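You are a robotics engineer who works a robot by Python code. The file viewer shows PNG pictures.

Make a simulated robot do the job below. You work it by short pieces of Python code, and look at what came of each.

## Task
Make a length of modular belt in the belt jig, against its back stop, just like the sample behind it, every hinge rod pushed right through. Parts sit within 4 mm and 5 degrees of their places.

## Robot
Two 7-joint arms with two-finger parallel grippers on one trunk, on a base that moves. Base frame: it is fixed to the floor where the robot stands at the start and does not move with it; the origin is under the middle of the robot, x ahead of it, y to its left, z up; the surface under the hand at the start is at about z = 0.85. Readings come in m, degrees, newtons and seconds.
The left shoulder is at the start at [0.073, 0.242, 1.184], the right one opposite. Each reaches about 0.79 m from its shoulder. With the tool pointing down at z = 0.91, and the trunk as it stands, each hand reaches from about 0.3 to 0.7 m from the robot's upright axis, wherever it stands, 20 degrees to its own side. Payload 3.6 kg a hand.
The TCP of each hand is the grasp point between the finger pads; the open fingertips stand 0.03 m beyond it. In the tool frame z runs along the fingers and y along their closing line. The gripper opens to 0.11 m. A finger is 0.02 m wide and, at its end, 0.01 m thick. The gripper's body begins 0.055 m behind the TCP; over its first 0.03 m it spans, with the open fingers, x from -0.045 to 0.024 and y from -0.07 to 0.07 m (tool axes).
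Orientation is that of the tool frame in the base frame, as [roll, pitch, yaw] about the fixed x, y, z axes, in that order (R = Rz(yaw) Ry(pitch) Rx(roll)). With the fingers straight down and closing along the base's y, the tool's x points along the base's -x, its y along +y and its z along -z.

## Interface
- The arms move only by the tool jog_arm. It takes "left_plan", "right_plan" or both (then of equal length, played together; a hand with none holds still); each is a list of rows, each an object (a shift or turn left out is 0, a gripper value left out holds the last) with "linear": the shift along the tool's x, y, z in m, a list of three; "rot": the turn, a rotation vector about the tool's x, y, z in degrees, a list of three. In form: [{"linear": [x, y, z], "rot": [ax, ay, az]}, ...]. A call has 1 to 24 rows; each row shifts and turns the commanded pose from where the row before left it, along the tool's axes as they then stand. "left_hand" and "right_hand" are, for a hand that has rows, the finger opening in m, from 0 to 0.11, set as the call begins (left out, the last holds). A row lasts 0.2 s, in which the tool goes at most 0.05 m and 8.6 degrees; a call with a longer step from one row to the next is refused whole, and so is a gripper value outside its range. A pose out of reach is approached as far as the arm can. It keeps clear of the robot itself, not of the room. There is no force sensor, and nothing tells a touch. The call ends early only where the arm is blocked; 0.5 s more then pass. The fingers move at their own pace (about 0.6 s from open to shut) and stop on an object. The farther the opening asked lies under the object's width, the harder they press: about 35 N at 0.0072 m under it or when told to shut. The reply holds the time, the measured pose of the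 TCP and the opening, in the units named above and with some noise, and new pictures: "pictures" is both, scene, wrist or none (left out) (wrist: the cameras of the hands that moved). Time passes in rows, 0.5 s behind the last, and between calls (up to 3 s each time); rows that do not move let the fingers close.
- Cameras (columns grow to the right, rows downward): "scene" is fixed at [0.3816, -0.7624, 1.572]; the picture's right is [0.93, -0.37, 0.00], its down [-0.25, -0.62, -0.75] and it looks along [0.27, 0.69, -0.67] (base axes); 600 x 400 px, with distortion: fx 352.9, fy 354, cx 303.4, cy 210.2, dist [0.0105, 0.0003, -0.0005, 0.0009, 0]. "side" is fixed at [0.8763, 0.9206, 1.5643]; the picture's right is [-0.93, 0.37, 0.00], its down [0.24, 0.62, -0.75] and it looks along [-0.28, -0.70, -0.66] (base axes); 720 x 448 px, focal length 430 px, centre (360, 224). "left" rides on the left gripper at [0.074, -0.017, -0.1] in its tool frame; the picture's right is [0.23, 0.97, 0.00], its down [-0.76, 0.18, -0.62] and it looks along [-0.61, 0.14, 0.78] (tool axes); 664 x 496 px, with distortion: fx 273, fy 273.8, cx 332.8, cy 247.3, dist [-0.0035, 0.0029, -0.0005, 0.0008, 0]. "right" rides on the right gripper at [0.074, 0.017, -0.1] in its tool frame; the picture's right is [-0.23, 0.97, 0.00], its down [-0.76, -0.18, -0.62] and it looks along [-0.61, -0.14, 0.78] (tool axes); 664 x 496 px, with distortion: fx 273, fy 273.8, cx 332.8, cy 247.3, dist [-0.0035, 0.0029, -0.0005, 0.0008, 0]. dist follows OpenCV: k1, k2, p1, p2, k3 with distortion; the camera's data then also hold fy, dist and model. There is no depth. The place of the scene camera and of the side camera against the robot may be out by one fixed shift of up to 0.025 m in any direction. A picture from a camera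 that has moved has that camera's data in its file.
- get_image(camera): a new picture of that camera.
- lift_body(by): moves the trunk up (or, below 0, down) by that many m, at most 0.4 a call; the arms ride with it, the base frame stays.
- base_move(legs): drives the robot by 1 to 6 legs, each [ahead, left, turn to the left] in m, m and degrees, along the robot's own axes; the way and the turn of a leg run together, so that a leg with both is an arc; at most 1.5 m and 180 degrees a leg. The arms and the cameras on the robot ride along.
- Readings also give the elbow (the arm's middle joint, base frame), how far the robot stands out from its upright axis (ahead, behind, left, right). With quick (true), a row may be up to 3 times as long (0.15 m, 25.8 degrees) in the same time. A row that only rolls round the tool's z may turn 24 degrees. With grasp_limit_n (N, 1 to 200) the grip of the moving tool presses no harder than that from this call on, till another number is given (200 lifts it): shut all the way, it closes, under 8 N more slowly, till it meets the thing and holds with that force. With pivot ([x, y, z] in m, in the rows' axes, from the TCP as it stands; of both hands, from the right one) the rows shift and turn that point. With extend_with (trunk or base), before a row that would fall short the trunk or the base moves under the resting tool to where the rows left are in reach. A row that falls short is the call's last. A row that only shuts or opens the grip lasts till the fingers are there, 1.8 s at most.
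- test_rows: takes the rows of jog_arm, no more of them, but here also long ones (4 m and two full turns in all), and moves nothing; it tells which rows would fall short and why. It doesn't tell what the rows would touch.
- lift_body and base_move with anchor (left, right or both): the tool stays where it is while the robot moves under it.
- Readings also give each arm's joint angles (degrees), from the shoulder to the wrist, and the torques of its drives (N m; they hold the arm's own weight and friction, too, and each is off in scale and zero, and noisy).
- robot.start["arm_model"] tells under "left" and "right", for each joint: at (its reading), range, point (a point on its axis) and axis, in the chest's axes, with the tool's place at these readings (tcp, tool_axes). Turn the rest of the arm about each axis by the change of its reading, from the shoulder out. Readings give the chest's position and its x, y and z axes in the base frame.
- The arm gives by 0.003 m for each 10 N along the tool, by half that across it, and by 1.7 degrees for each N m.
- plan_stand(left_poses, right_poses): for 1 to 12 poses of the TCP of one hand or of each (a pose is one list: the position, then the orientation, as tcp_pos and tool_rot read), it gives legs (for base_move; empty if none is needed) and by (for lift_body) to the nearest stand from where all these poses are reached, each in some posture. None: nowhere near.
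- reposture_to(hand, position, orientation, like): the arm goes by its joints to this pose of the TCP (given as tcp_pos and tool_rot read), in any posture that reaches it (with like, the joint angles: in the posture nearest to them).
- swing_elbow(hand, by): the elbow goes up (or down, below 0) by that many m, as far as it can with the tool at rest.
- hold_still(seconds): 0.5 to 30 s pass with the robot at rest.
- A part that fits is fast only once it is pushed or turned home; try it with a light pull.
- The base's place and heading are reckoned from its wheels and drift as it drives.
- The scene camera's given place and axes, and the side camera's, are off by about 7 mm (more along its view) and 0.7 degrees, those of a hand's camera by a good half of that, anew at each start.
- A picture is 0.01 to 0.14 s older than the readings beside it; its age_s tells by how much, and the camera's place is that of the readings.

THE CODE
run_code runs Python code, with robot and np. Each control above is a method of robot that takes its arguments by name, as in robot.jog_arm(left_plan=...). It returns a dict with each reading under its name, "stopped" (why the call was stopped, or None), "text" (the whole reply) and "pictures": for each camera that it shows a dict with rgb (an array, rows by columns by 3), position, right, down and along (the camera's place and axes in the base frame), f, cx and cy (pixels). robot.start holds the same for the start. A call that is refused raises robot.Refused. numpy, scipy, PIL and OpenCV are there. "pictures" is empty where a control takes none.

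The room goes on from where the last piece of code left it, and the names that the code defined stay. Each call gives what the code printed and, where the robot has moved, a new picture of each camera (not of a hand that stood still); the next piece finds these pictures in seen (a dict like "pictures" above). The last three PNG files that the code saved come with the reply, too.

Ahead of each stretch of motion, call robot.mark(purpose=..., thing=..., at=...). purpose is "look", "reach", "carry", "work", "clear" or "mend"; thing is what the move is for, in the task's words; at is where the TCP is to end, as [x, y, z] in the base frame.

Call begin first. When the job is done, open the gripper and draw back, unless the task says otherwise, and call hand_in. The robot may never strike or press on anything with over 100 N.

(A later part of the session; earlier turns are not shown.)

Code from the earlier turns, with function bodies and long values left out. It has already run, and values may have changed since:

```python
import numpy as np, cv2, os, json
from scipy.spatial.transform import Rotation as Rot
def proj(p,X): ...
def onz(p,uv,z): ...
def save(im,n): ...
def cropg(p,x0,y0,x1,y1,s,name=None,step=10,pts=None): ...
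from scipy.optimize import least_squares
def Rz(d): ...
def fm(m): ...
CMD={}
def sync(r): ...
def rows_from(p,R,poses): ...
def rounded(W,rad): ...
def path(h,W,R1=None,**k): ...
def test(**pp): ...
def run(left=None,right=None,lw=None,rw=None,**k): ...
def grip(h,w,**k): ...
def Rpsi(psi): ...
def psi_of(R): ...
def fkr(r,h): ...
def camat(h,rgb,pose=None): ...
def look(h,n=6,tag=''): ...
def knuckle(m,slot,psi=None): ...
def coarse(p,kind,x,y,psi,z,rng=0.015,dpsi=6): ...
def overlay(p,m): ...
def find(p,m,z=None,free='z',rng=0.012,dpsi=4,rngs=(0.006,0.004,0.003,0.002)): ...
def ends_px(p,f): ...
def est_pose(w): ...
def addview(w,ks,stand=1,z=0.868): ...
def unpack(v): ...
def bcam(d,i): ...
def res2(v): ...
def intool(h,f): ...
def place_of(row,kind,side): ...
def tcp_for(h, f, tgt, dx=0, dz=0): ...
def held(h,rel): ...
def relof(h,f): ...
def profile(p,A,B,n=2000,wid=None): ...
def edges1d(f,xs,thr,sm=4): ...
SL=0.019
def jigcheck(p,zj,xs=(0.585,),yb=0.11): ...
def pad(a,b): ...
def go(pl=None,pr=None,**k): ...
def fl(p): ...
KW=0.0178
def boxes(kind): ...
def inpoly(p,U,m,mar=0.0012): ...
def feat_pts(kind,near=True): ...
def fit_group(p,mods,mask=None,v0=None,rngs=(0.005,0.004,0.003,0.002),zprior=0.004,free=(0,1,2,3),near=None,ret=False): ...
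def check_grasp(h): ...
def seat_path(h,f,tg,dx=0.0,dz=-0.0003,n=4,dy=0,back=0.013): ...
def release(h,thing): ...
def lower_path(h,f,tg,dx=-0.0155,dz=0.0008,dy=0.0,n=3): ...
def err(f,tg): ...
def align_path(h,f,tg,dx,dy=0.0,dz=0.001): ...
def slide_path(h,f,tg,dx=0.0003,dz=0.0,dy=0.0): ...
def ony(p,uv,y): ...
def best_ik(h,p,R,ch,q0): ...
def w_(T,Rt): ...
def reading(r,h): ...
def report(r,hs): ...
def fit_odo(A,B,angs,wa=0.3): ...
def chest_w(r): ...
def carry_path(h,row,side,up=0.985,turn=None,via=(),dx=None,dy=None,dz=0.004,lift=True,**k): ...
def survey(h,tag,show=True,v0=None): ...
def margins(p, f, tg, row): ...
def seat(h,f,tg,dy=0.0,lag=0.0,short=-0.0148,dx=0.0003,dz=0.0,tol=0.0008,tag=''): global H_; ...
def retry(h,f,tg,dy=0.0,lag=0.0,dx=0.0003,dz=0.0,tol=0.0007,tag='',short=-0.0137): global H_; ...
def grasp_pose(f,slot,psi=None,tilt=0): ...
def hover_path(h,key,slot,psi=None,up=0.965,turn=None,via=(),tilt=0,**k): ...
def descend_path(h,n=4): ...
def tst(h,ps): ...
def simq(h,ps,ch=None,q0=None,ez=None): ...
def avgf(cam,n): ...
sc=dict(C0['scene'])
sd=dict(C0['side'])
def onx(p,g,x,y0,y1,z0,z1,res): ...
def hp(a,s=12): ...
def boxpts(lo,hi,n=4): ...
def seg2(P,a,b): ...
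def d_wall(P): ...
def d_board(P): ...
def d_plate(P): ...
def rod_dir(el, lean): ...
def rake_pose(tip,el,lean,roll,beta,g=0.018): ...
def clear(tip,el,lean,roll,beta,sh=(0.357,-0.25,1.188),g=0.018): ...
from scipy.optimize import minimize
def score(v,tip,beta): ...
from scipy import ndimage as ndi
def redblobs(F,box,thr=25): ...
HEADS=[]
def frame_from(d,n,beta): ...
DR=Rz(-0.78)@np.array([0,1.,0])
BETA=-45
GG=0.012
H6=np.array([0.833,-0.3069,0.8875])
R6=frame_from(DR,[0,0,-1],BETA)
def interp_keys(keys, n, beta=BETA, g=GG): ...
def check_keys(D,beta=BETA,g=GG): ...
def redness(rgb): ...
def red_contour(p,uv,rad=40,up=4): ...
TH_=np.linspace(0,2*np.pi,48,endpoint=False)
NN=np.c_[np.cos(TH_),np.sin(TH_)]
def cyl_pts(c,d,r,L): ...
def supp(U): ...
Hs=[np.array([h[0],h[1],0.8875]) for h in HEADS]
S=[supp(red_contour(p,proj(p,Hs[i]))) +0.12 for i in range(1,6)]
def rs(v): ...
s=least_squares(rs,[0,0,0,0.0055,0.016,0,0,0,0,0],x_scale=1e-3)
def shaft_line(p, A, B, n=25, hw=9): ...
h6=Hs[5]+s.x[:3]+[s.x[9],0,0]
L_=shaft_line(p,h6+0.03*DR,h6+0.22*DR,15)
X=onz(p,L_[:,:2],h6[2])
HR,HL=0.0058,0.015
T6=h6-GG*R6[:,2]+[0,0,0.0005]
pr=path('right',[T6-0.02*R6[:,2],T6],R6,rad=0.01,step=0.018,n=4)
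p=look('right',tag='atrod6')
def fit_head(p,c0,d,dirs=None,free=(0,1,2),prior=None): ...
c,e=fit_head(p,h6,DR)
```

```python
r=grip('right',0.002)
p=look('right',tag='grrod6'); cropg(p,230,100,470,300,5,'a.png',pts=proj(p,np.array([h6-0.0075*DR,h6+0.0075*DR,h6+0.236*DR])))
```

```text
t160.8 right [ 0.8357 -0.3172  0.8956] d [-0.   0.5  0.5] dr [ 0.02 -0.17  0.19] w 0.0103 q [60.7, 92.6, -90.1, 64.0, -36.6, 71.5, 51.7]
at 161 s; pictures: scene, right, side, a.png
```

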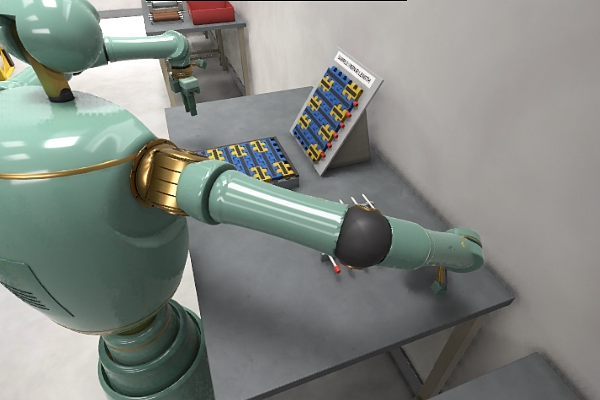

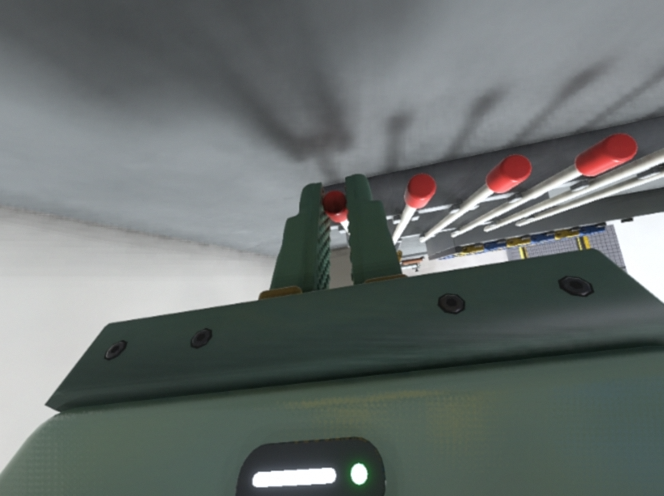

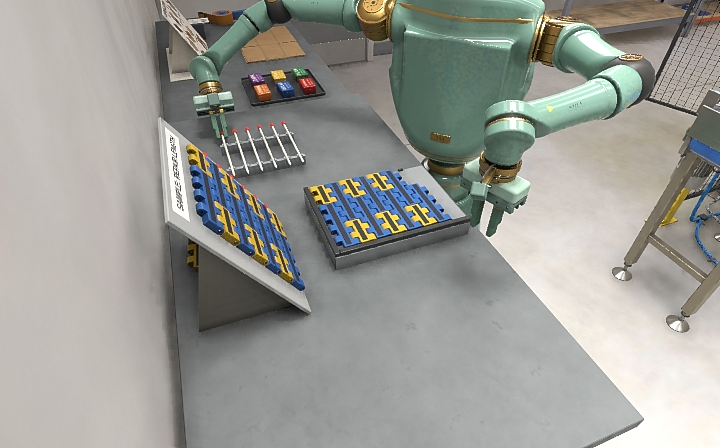

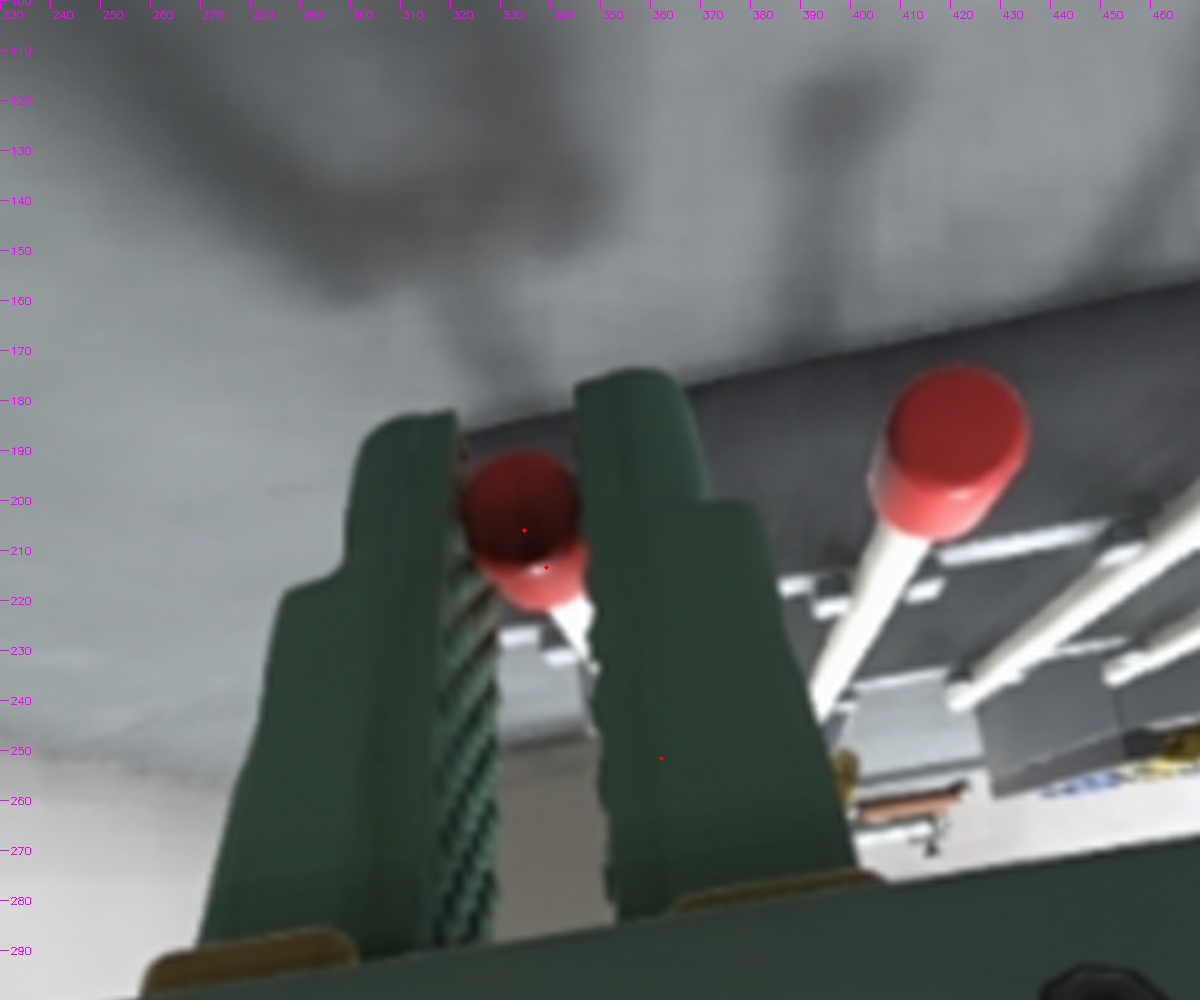

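```python
RACK6=(CMD['right'][0].copy(),CMD['right'][1].copy())
HC=np.array([0.0013,0.0,0.0132]); HD=CMD['right'][1].T@DR
TIPT=HC+0.2365*HD; print(HD,TIPT)
TOFF=np.zeros(3)   # actual tip - commanded tip
def key_pose(k):
    _,R,d=rake_pose(k[:3],*k[3:],BETA,GG); return np.array(k[:3])-TOFF-R@TIPT,R
def tip_now(): return CMD['right'][0]+CMD['right'][1]@TIPT+TOFF
def key_path(keys,smooth=40,step=0.044,dstep=7.8,tstep=0.05,n=None):
    D=interp_keys(keys,0)
    if smooth:
        Pd=np.vstack([2*D[0]-D[smooth:0:-1],D,2*D[-1]-D[-2:-smooth-2:-1]]); D=ndi.uniform_filter1d(Pd,2*smooth+1,axis=0)[smooth:-smooth]
    D=D[np.linspace(0,599,200).astype(int)]; PS=[key_pose(k) for k in D]
    c=[0]+[max(np.linalg.norm(b[0]-a[0])/step,np.degrees(Rot.from_matrix(b[1]@a[1].T).magnitude())/dstep,np.linalg.norm(kb[:3]-ka[:3])/tstep)+1e-9 for a,b,ka,kb in zip(PS,PS[1:],D,D[1:])]
    c=np.cumsum(c); N=n or max(2,int(np.ceil(c[-1]+1))); w=np.ones(N)
    if N>=3: w[0]=w[-1]=0.5
    cc=np.cumsum(w)/w.sum()*c[-1]; K=np.stack([np.interp(cc,c,D[:,j]) for j in range(6)],1); K[-1]=keys[-1]
    print('clear',check_keys(D[::2],g=0.0132),'rows',N)
    return [key_pose(k) for k in K],K
t0=tip_now(); print(t0)
KRACK=[t0[0],t0[1],t0[2],0,-0.78,180]
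print(np.abs(key_pose(KRACK)[0]-CMD['right'][0]).max(),np.abs(key_pose(KRACK)[1]-CMD['right'][1]).max())
KEY=[0.985,0.19,0.895,56,-5,58]
keys=[KRACK,[t0[0],t0[1],0.935,2,-0.78,180],[0.90,-0.03,0.935,30,-5,120],[0.985,0.06,0.915,56,-7,66],KEY]
pr,K=key_path(keys,smooth=30,step=0.047,dstep=8.3); print(np.round(K[:5],3)); tst('right',pr)
```

```text
[-0.7071  0.      0.7071] [-0.1659  0.      0.1804]
[ 0.8391 -0.0729  0.8848]
0.0 1.222980050563649e-16
clear {'wall': 0.042, 'board': 0.032, 'rod': 0.016, 'reach': 0.542, 'vis': 0.018} rows 19
[[  0.839  -0.073   0.905   0.837  -0.787 179.906]
 [  0.844  -0.069   0.933   4.189  -1.121 175.148]
 [  0.852  -0.064   0.935   7.77   -1.65  167.635]
 [  0.859  -0.059   0.935  11.304  -2.182 160.063]
 [  0.867  -0.053   0.935  14.853  -2.717 152.458]]
test: every row is in reach
at 161 s; pictures: scene, side
```

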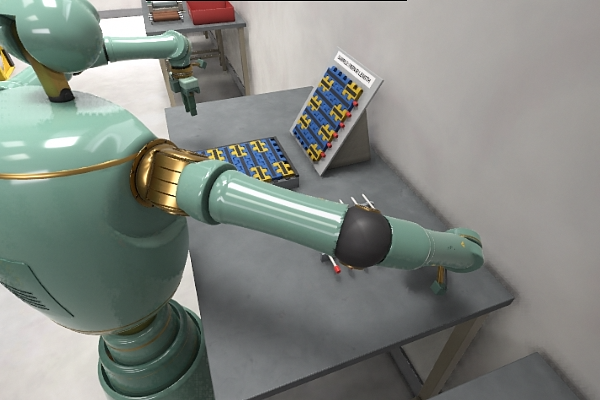

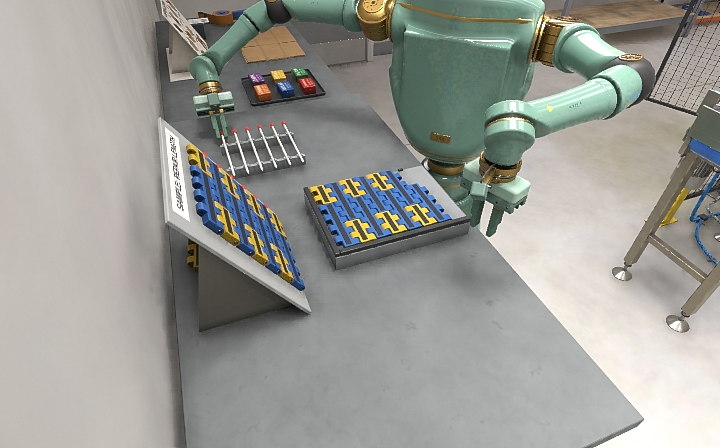

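```python
KEY=[0.990,0.188,0.882,56,-5,58]
keys=[KRACK,[t0[0],t0[1],0.935,2,-0.78,180],[0.90,-0.03,0.935,30,-5,120],[0.985,0.06,0.91,56,-7,66],KEY]
pr,K=key_path(keys,smooth=30,step=0.047,dstep=8.3)
print(proj(sd,KEY[:3]),proj(sc,KEY[:3]))
robot.mark(purpose='work',thing='rake the yellow module out from under the easel with the rod',at=fl(pr[-1][0]))
r=go(None,pr)
def rodpts(n=12):
    T,R=CMD['right']; return np.array([T+R@(HC+s*HD)+TOFF for s in np.linspace(0,0.2365,n)])
def views(tag=''):
    global sc,sd,p
    sc=look('scene',10); sd=look('side',10); p=look('right',tag=tag); X=rodpts()
    a=cropg(sd,155,215,215,290,12,pts=proj(sd,X)); b=cropg(sc,340,80,430,180,9,pts=proj(sc,X))
    save(np.hstack([a[:900],b[:900]]),'a.png'); cropg(p,180,60,520,310,4,'b.png',pts=proj(p,X-TOFF))
views('rake0')
```

```text
clear {'wall': 0.037, 'board': 0.038, 'rod': 0.016, 'reach': 0.542, 'vis': 0.019} rows 19
[181.5748 258.787 ] [365.5466 142.4811]
t165.1 right [0.9583 0.0495 1.0836] d [-1.   1.1  2.4] dr [ 0.09 -0.25  0.1 ] w 0.0103 q [70.0, 55.2, -51.8, 77.7, -149.6, 42.7, 51.7]
at 165 s; pictures: scene, right, side, a.png, b.png
```

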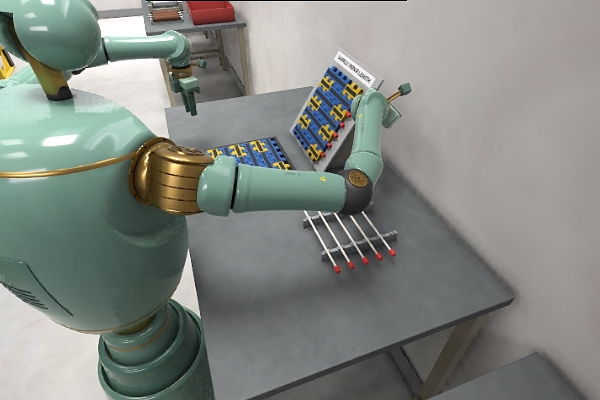

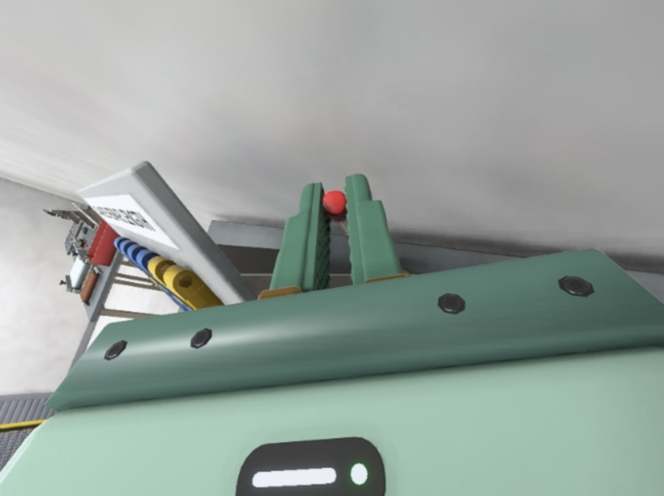

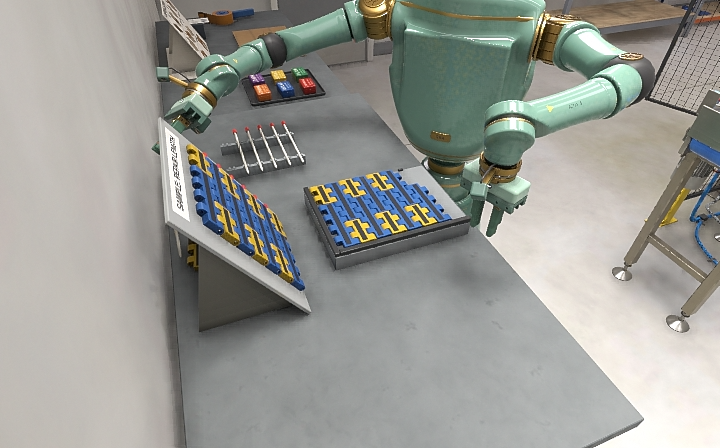

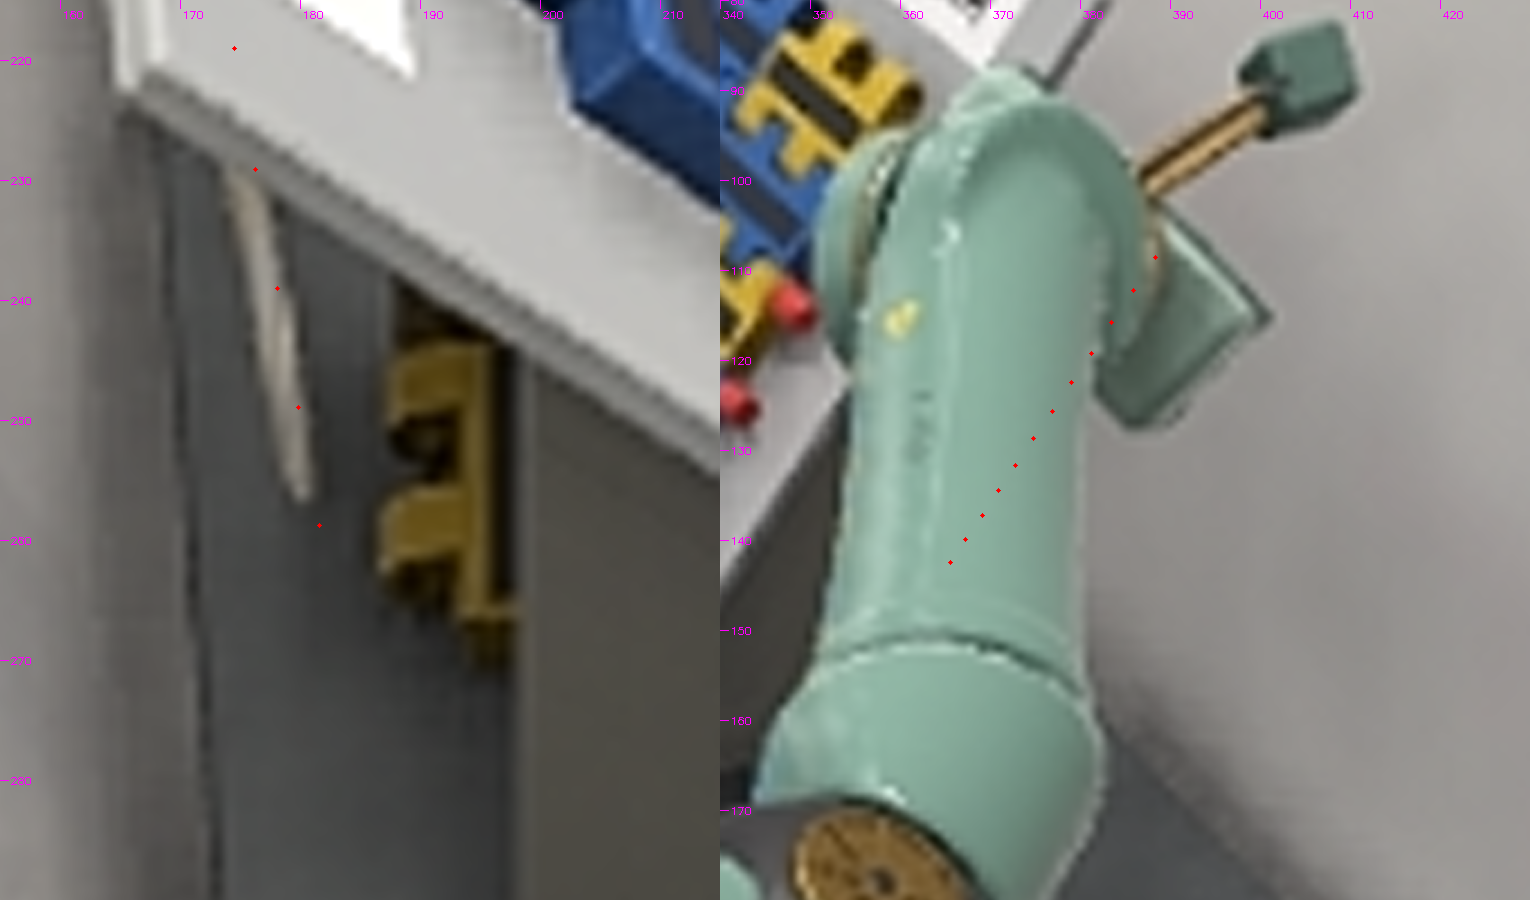

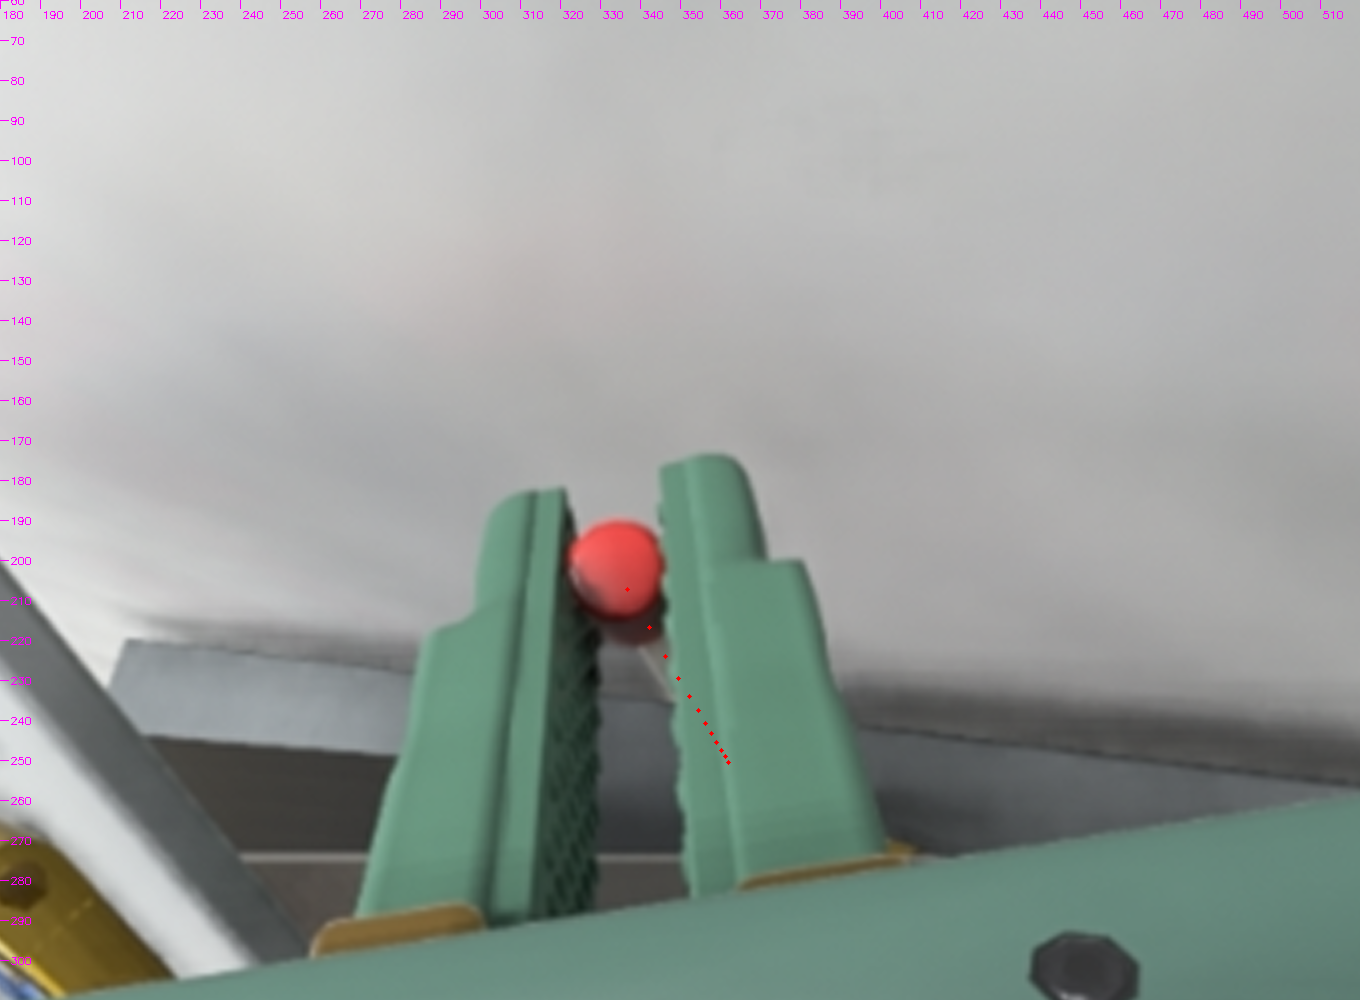

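```python
def outline(m,z=None):
    n=8 if m['kind']=='B' else 4; h=n/2*SL-0.0003; P_=[]
    for s in range(n):   # far side, left to right
        yc=(n/2-0.5-s)*SL
        if s%2: P_+=[(0.0116,yc+KW/2),(0.0256,yc+KW/2),(0.0256,yc-KW/2),(0.0116,yc-KW/2)]
        elif s==0: P_+=[(0.0116,h)]
    P_=np.array(P_); P_=np.vstack([P_,-P_]); 
    X=np.c_[P_,np.zeros(len(P_))]; X[:,2]=np.where(np.abs(X[:,0])>0.02,-0.004,0)
    return X@Rz(m['psi']).T+[m['x'],m['y'],m['z'] if z is None else z]
def overlay(p,box,s,polys,name=None,cols=((255,0,0),(0,255,0),(0,255,255)),gain=1.0):
    q=dict(p,rgb=np.clip(p['rgb'].astype(np.float32)*gain,0,255).astype(np.uint8)); c=cropg(q,*box,s)
    for X,col in zip(polys,cols):
        U=(proj(p,X)-box[:2])*s; cv2.polylines(c,[np.round(U*16).astype(np.int32)],True,col,1,cv2.LINE_AA,4)
    if name: save(c,name)
    return c
Y7=dict(kind='Y',x=0.9556,y=0.172,psi=-5.7,z=0.8688)
a=overlay(sd,(170,230,215,280),18,[outline(Y7)],gain=2.0); b=overlay(sd,(170,230,215,280),18,[],gain=2.0); save(np.hstack([a,b]),'a.png')
print(onz(sd,[[195.3,243.4],[196.3,266.0],[193.2,266.4]],0.8688))
```

```text
[[0.9596 0.1348 0.8688]
 [0.9648 0.207  0.8688]
 [0.971  0.2058 0.8688]]
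at 165 s; pictures: a.png
```

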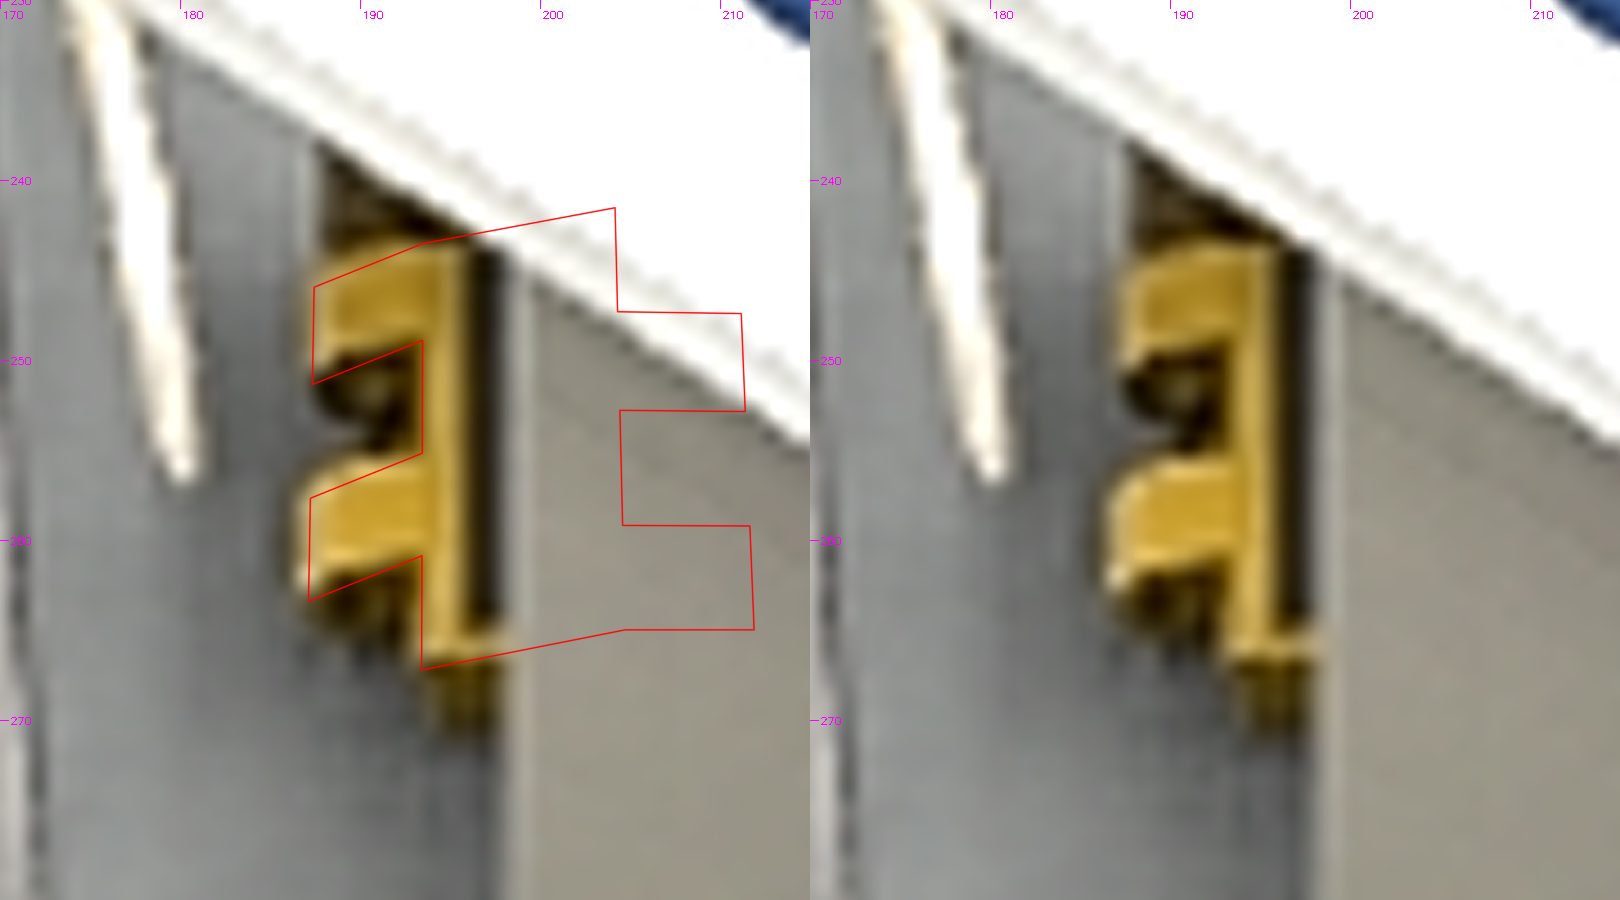

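```python
RECT=np.array([[0,0,0.0116,0.0377],[-0.0128,0.0285,0.0128,0.0089],[0.0128,0.0095,0.0128,0.0089],[-0.0128,-0.0095,0.0128,0.0089],[0.0128,-0.0285,0.0128,0.0089]])
VERT=np.array([[0.0256,0.0184],[0.0256,0.0006],[0.0256,-0.0196],[0.0256,-0.0374],[-0.0116,-0.0377],[-0.0256,-0.0184],[-0.0256,-0.0006],[-0.0256,0.0196],[-0.0256,0.0374],[0.0116,0.0377]])
def pushsim(X0,strokes,mu,c,off,wall=1.0308,px=0.976,ds=0.00005):
    X=np.array(X0,float); N=len(X); pen_max=np.zeros(N)
    for W in strokes:
        W=np.array(W,float); s=np.r_[0,np.cumsum(np.linalg.norm(np.diff(W,axis=0),axis=1))]; u=np.arange(0,s[-1]+0.001,ds); Pp=np.c_[np.interp(u,s,W[:,0]),np.interp(u,s,W[:,1])]
        nc=5+5+10; ft=np.zeros((N,nc)); V=np.zeros((N,3)); last=Pp[0]
        for pp_ in Pp:
            cs,sn=np.cos(X[:,2]),np.sin(X[:,2]); dP=pp_-last; last=pp_
            def circ(Cw,rad):
                d=Cw-X[:,:2]; l=np.stack([cs*d[:,0]+sn*d[:,1],-sn*d[:,0]+cs*d[:,1]],1)[:,None]-RECT[:,:2]
                cl=np.clip(l,-RECT[:,2:],RECT[:,2:]); e=cl-l; dist=np.linalg.norm(e,axis=2)+1e-9; n=e/dist[...,None]; q=cl+RECT[:,:2]
                rot=lambda a:np.stack([cs[:,None]*a[...,0]-sn[:,None]*a[...,1],sn[:,None]*a[...,0]+cs[:,None]*a[...,1]],-1)
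                return rot(q),rot(n),rad-dist
            r1,n1,p1=circ(pp_+off,0.003)
            rv=np.stack([cs[:,None]*VERT[:,0]-sn[:,None]*VERT[:,1],sn[:,None]*VERT[:,0]+cs[:,None]*VERT[:,1]],-1); Vw=rv+X[:,None,:2]
            r2,n2,p2=circ(np.array([[px-0.003,0.122]]),0.003)
            pw=Vw[...,0]-(wall+0.0105*Vw[...,1]); pl_=np.where((Vw[...,0]<px-0.003)&(np.abs(Vw[...,1]-0.122)<0.003),0.003-np.abs(Vw[...,1]-0.122),-1)
            n3=np.where((pw>pl_)[...,None],[-1.,0],np.stack([0*pl_,np.sign(Vw[...,1]-0.122)],-1)); p3=np.maximum(pw,pl_)
            r_=np.concatenate([r1,r2,rv],1); n_=np.concatenate([n1,n2,n3],1); pe=np.maximum(np.concatenate([p1,p2,p3],1),0); t_=np.stack([-n_[...,1],n_[...,0]],-1)
            vrel=V[:,None,:2]+V[:,2,None,None]*np.stack([-r_[...,1],r_[...,0]],-1); vrel[:,:5]-=dP
            ft=np.clip(ft-(vrel*t_).sum(-1),-mu[:,None]*pe,mu[:,None]*pe); F=pe[...,None]*n_+ft[...,None]*t_
            V=0.2*np.c_[F.sum(1),(r_[...,0]*F[...,1]-r_[...,1]*F[...,0]).sum(1)/c**2]; X+=V; pen_max=np.maximum(pen_max,pe.max(1))
    return X,pen_max
def ens(m,N=40,sp=0.002,seed=0):
    g=np.random.default_rng(seed)
    return np.array([m['x'],m['y'],np.radians(m['psi'])])+g.normal(size=(N,3))*[0.0005,0.0007,0.01],g.uniform(0.4,1.0,N),g.uniform(0.023,0.035,N),g.normal(size=(N,2))*sp
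def rep(name,m,strokes,**k):
    X0,mu,c,off=ens(m,**k); X,pm=pushsim(X0,strokes,mu,c,off); X[:,2]=np.degrees(X[:,2])
    print(name,'x',np.round(np.percentile(X[:,0],[5,50,95]),4),'y',np.round(np.percentile(X[:,1],[5,50,95]),4),'psi',np.round(np.percentile(X[:,2],[5,50,95]),1),'jam %.2f'%(pm>0.0012).mean()); return X
import time; t_=time.time()
rep('gap straight',Y7,[[[0.936,0.183],[0.985,0.183]]])
rep('gap slant',Y7,[[[0.936,0.183],[0.940,0.176],[0.985,0.166]]])
rep('gap slant2',Y7,[[[0.936,0.183],[0.940,0.176],[0.975,0.168],[0.987,0.158]]])
rep('knuckle',Y7,[[[0.922,0.169],[0.974,0.169]]])
print(time.time()-t_)
for tip in ([0.936,0.1855,0.858],[0.922,0.172,0.858]):
    s=minimize(lambda v:-score(v,tip,BETA)[0],[66,9,70],method='Nelder-Mead',options=dict(xatol=0.2,fatol=1e-4,initial_simplex=np.array([66,9,70])+np.array([[0,0,0],[5,0,0],[0,3,0],[0,0,15]])))
    print(tip,np.round(s.x,1),{a:round(float(b),3) for a,b in score(s.x,tip,BETA)[1].items()})
```

```text
gap straight x [0.989  0.9935 0.9985] y [0.1667 0.1682 0.1696] psi [-41.8 -32.2 -20.9] jam 0.00
gap slant x [0.9955 0.9987 1.0033] y [0.1579 0.1611 0.1622] psi [-21.1  -6.8  -1.1] jam 0.05
gap slant2 x [0.9977 1.0013 1.0055] y [0.1519 0.1542 0.1556] psi [-31.8  -2.8   6.5] jam 0.12
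knuckle x [0.9985 1.0019 1.0055] y [0.1714 0.1764 0.1802] psi [-4.1  4.  12.6] jam 0.10
1.0245203971862793
[0.936, 0.1855, 0.858] [67.   8.5 62.4] {'wall': 0.023, 'board': 0.023, 'rod': 0.008, 'reach': 0.567, 'vis': 0.0}
[0.922, 0.172, 0.858] [66.  9. 70.] {'wall': 0.038, 'board': 0.022, 'rod': -0.003, 'reach': 0.542, 'vis': 0.0}
at 165 s; pictures: none, as the robot has not moved
```

```python
TOFF=np.array([0.001,0,0.003]); KEY=list(tip_now())+KEY[3:]
KIN=[0.9365,0.1850,0.8585,67,8.5,62.4]
keys=[KEY,[0.965,0.186,0.882,62,2,60],[0.9365,0.1835,0.880,65.5,8.5,63],KIN]
pr,K=key_path(keys,smooth=25,step=0.025,dstep=5,tstep=0.015); print(np.round(K,3))
r=go(None,pr); KEY=KIN
print(r['right_joint torques'],r['right_elbow'])
views('rake1'); overlay(sd,(170,230,215,280),18,[outline(Y7),rodpts()],'c.png',gain=2.0);
```

```text
clear {'wall': 0.021, 'board': 0.018, 'rod': 0.008, 'reach': 0.57, 'vis': 0.0} rows 8
[[ 0.986  0.188  0.884 57.188 -3.614 58.396]
 [ 0.976  0.187  0.883 59.411 -1.02  59.137]
 [ 0.967  0.186  0.882 61.435  1.341 59.812]
 [ 0.957  0.185  0.881 62.93   3.728 60.797]
 [ 0.947  0.184  0.881 64.184  6.056 61.872]
 [ 0.938  0.184  0.879 65.418  8.243 62.859]
 [ 0.937  0.185  0.866 66.511  8.5   62.596]
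 [ 0.936  0.185  0.858 67.     8.5   62.4  ]]
t167.1 right [0.9645 0.0814 1.0771] d [-0.3 -1.7  0.6] dr [ 0.35 -0.11 -0.16] w 0.0103 q [81.0, 46.3, -54.7, 50.9, -101.1, 51.8, -18.7]
[11.73, 1.78, 6.81, 2.16, 0.41, -0.42, -0.06] [0.6646, -0.252, 1.136]
at 167 s; pictures: scene, right, side, a.png, b.png, c.png
```

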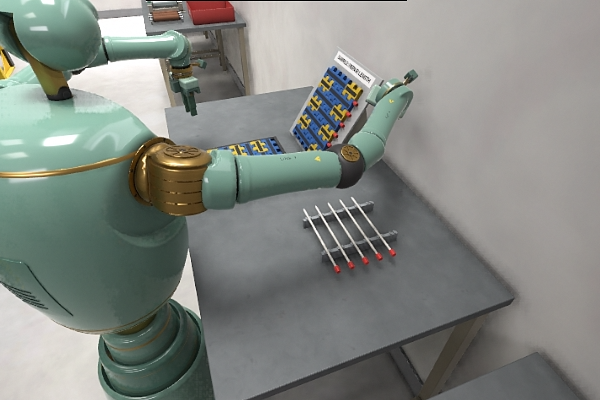

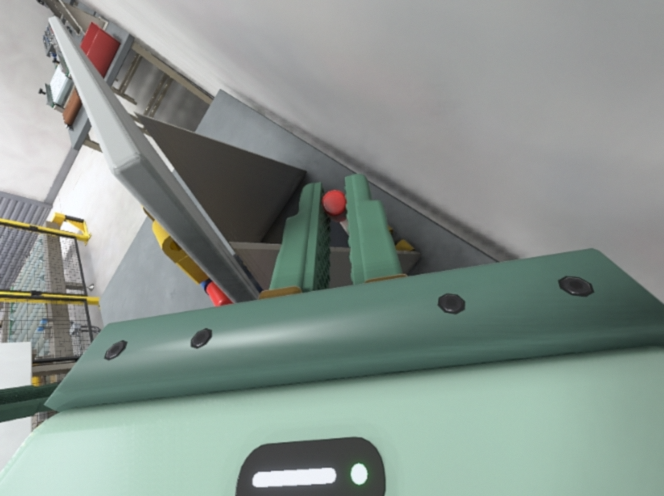

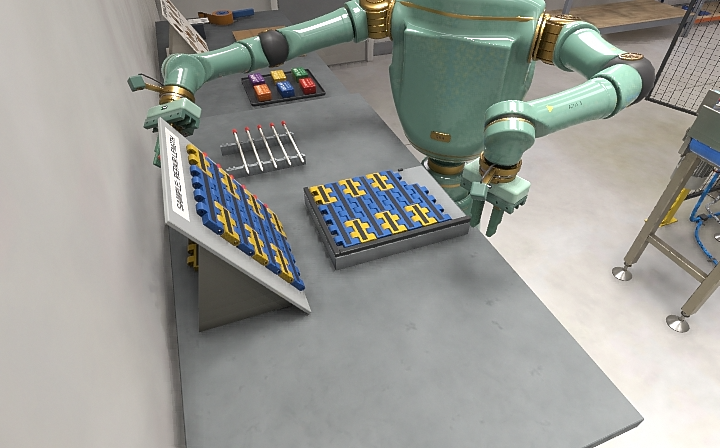

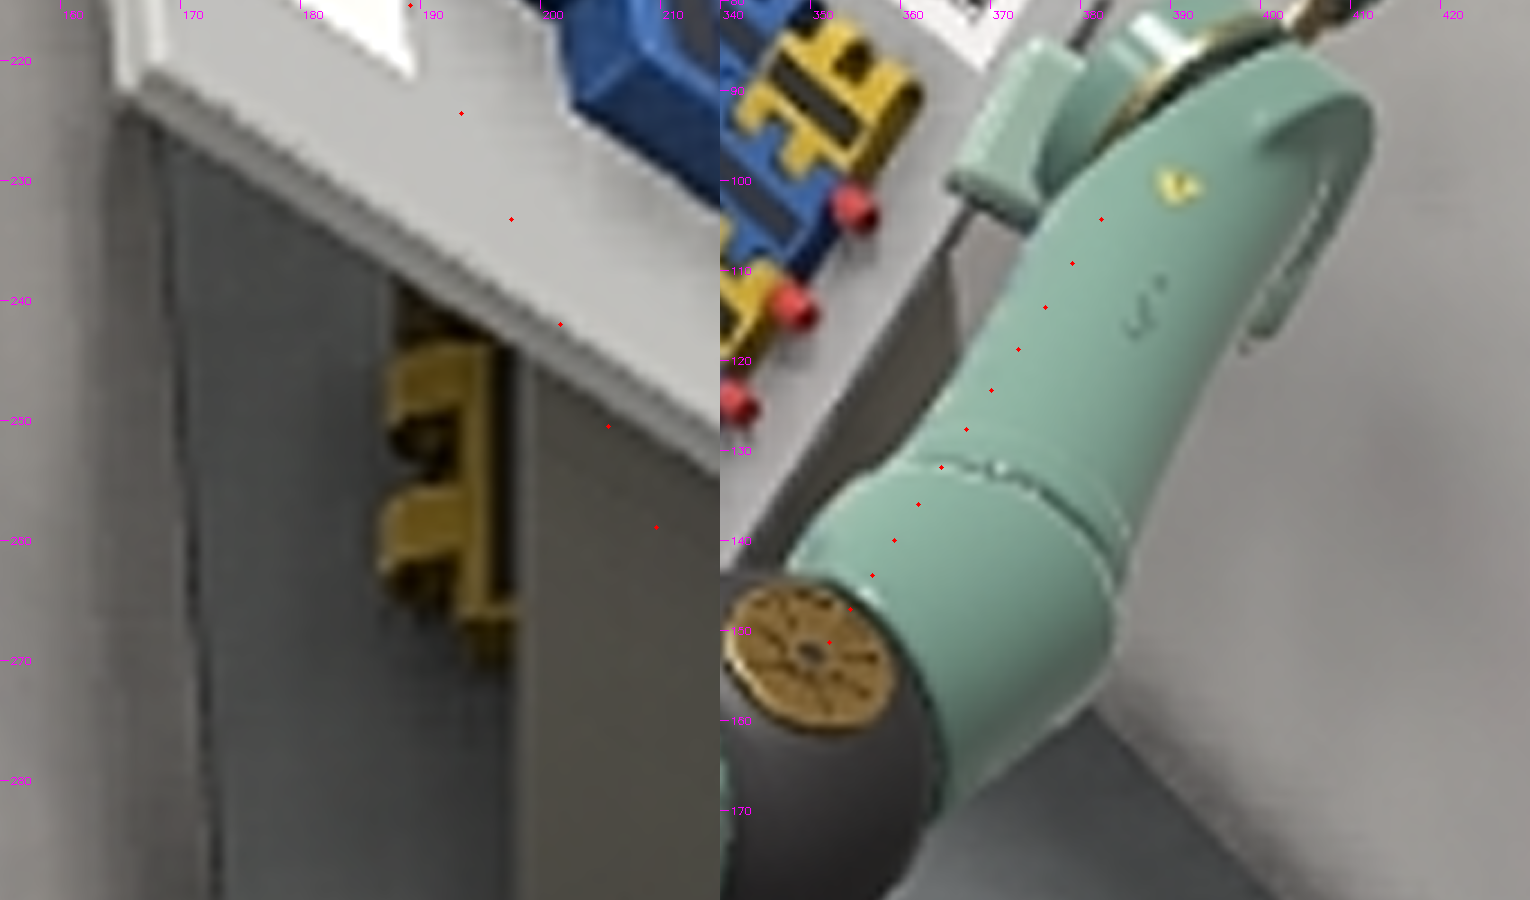

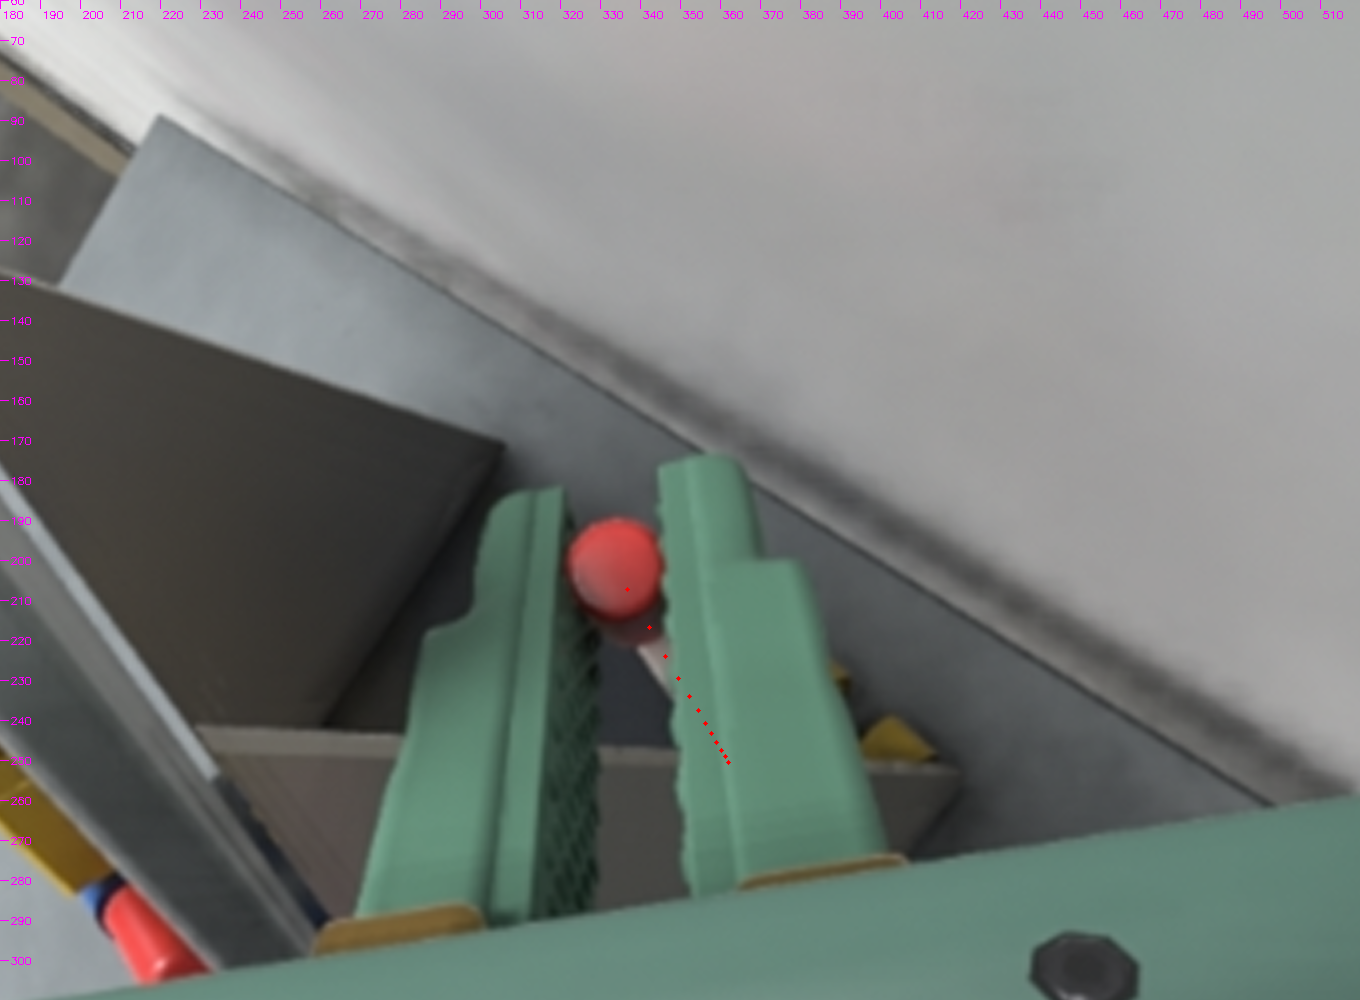

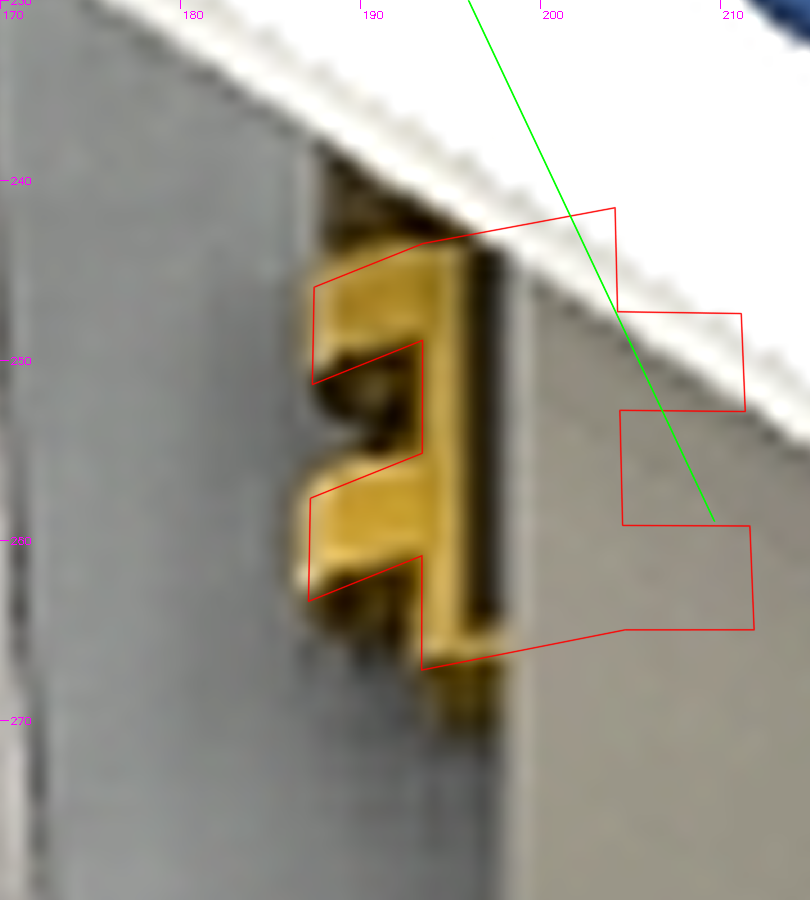

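```python
K1=[0.968,0.1728,0.8585,65,2,60]
keys=[KEY,[0.940,0.1785,0.8585,67,8,62],K1]
pr,K=key_path(keys,smooth=15,step=0.02,dstep=4,tstep=0.007); print(np.round(K,3))
r=go(None,pr); KEY=K1
print(r['right_joint torques'],r['right_elbow'])
views('rake2'); overlay(sd,(165,228,215,280),18,[rodpts()],'c.png',gain=2.0);
```

```text
clear {'wall': 0.02, 'board': 0.019, 'rod': 0.006, 'reach': 0.57, 'vis': 0.0} rows 7
[[ 0.938  0.182  0.858 67.     8.298 62.238]
 [ 0.942  0.178  0.858 66.881  7.642 61.881]
 [ 0.948  0.177  0.858 66.463  6.388 61.463]
 [ 0.953  0.176  0.858 66.045  5.135 61.045]
 [ 0.959  0.175  0.858 65.627  3.881 60.627]
 [ 0.965  0.173  0.858 65.209  2.627 60.209]
 [ 0.968  0.173  0.858 65.     2.    60.   ]]
t169.1 right [0.9683 0.0632 1.076 ] d [ 1.2 -0.8  0.8] dr [ 0.24 -0.18  0.02] w 0.0103 q [80.5, 52.8, -62.0, 65.2, -120.8, 42.8, 18.6]
[10.66, 2.22, 8.5, 1.32, -0.14, -0.63, -0.12] [0.6606, -0.2862, 1.1399]
at 169 s; pictures: scene, right, side, a.png, b.png, c.png
```

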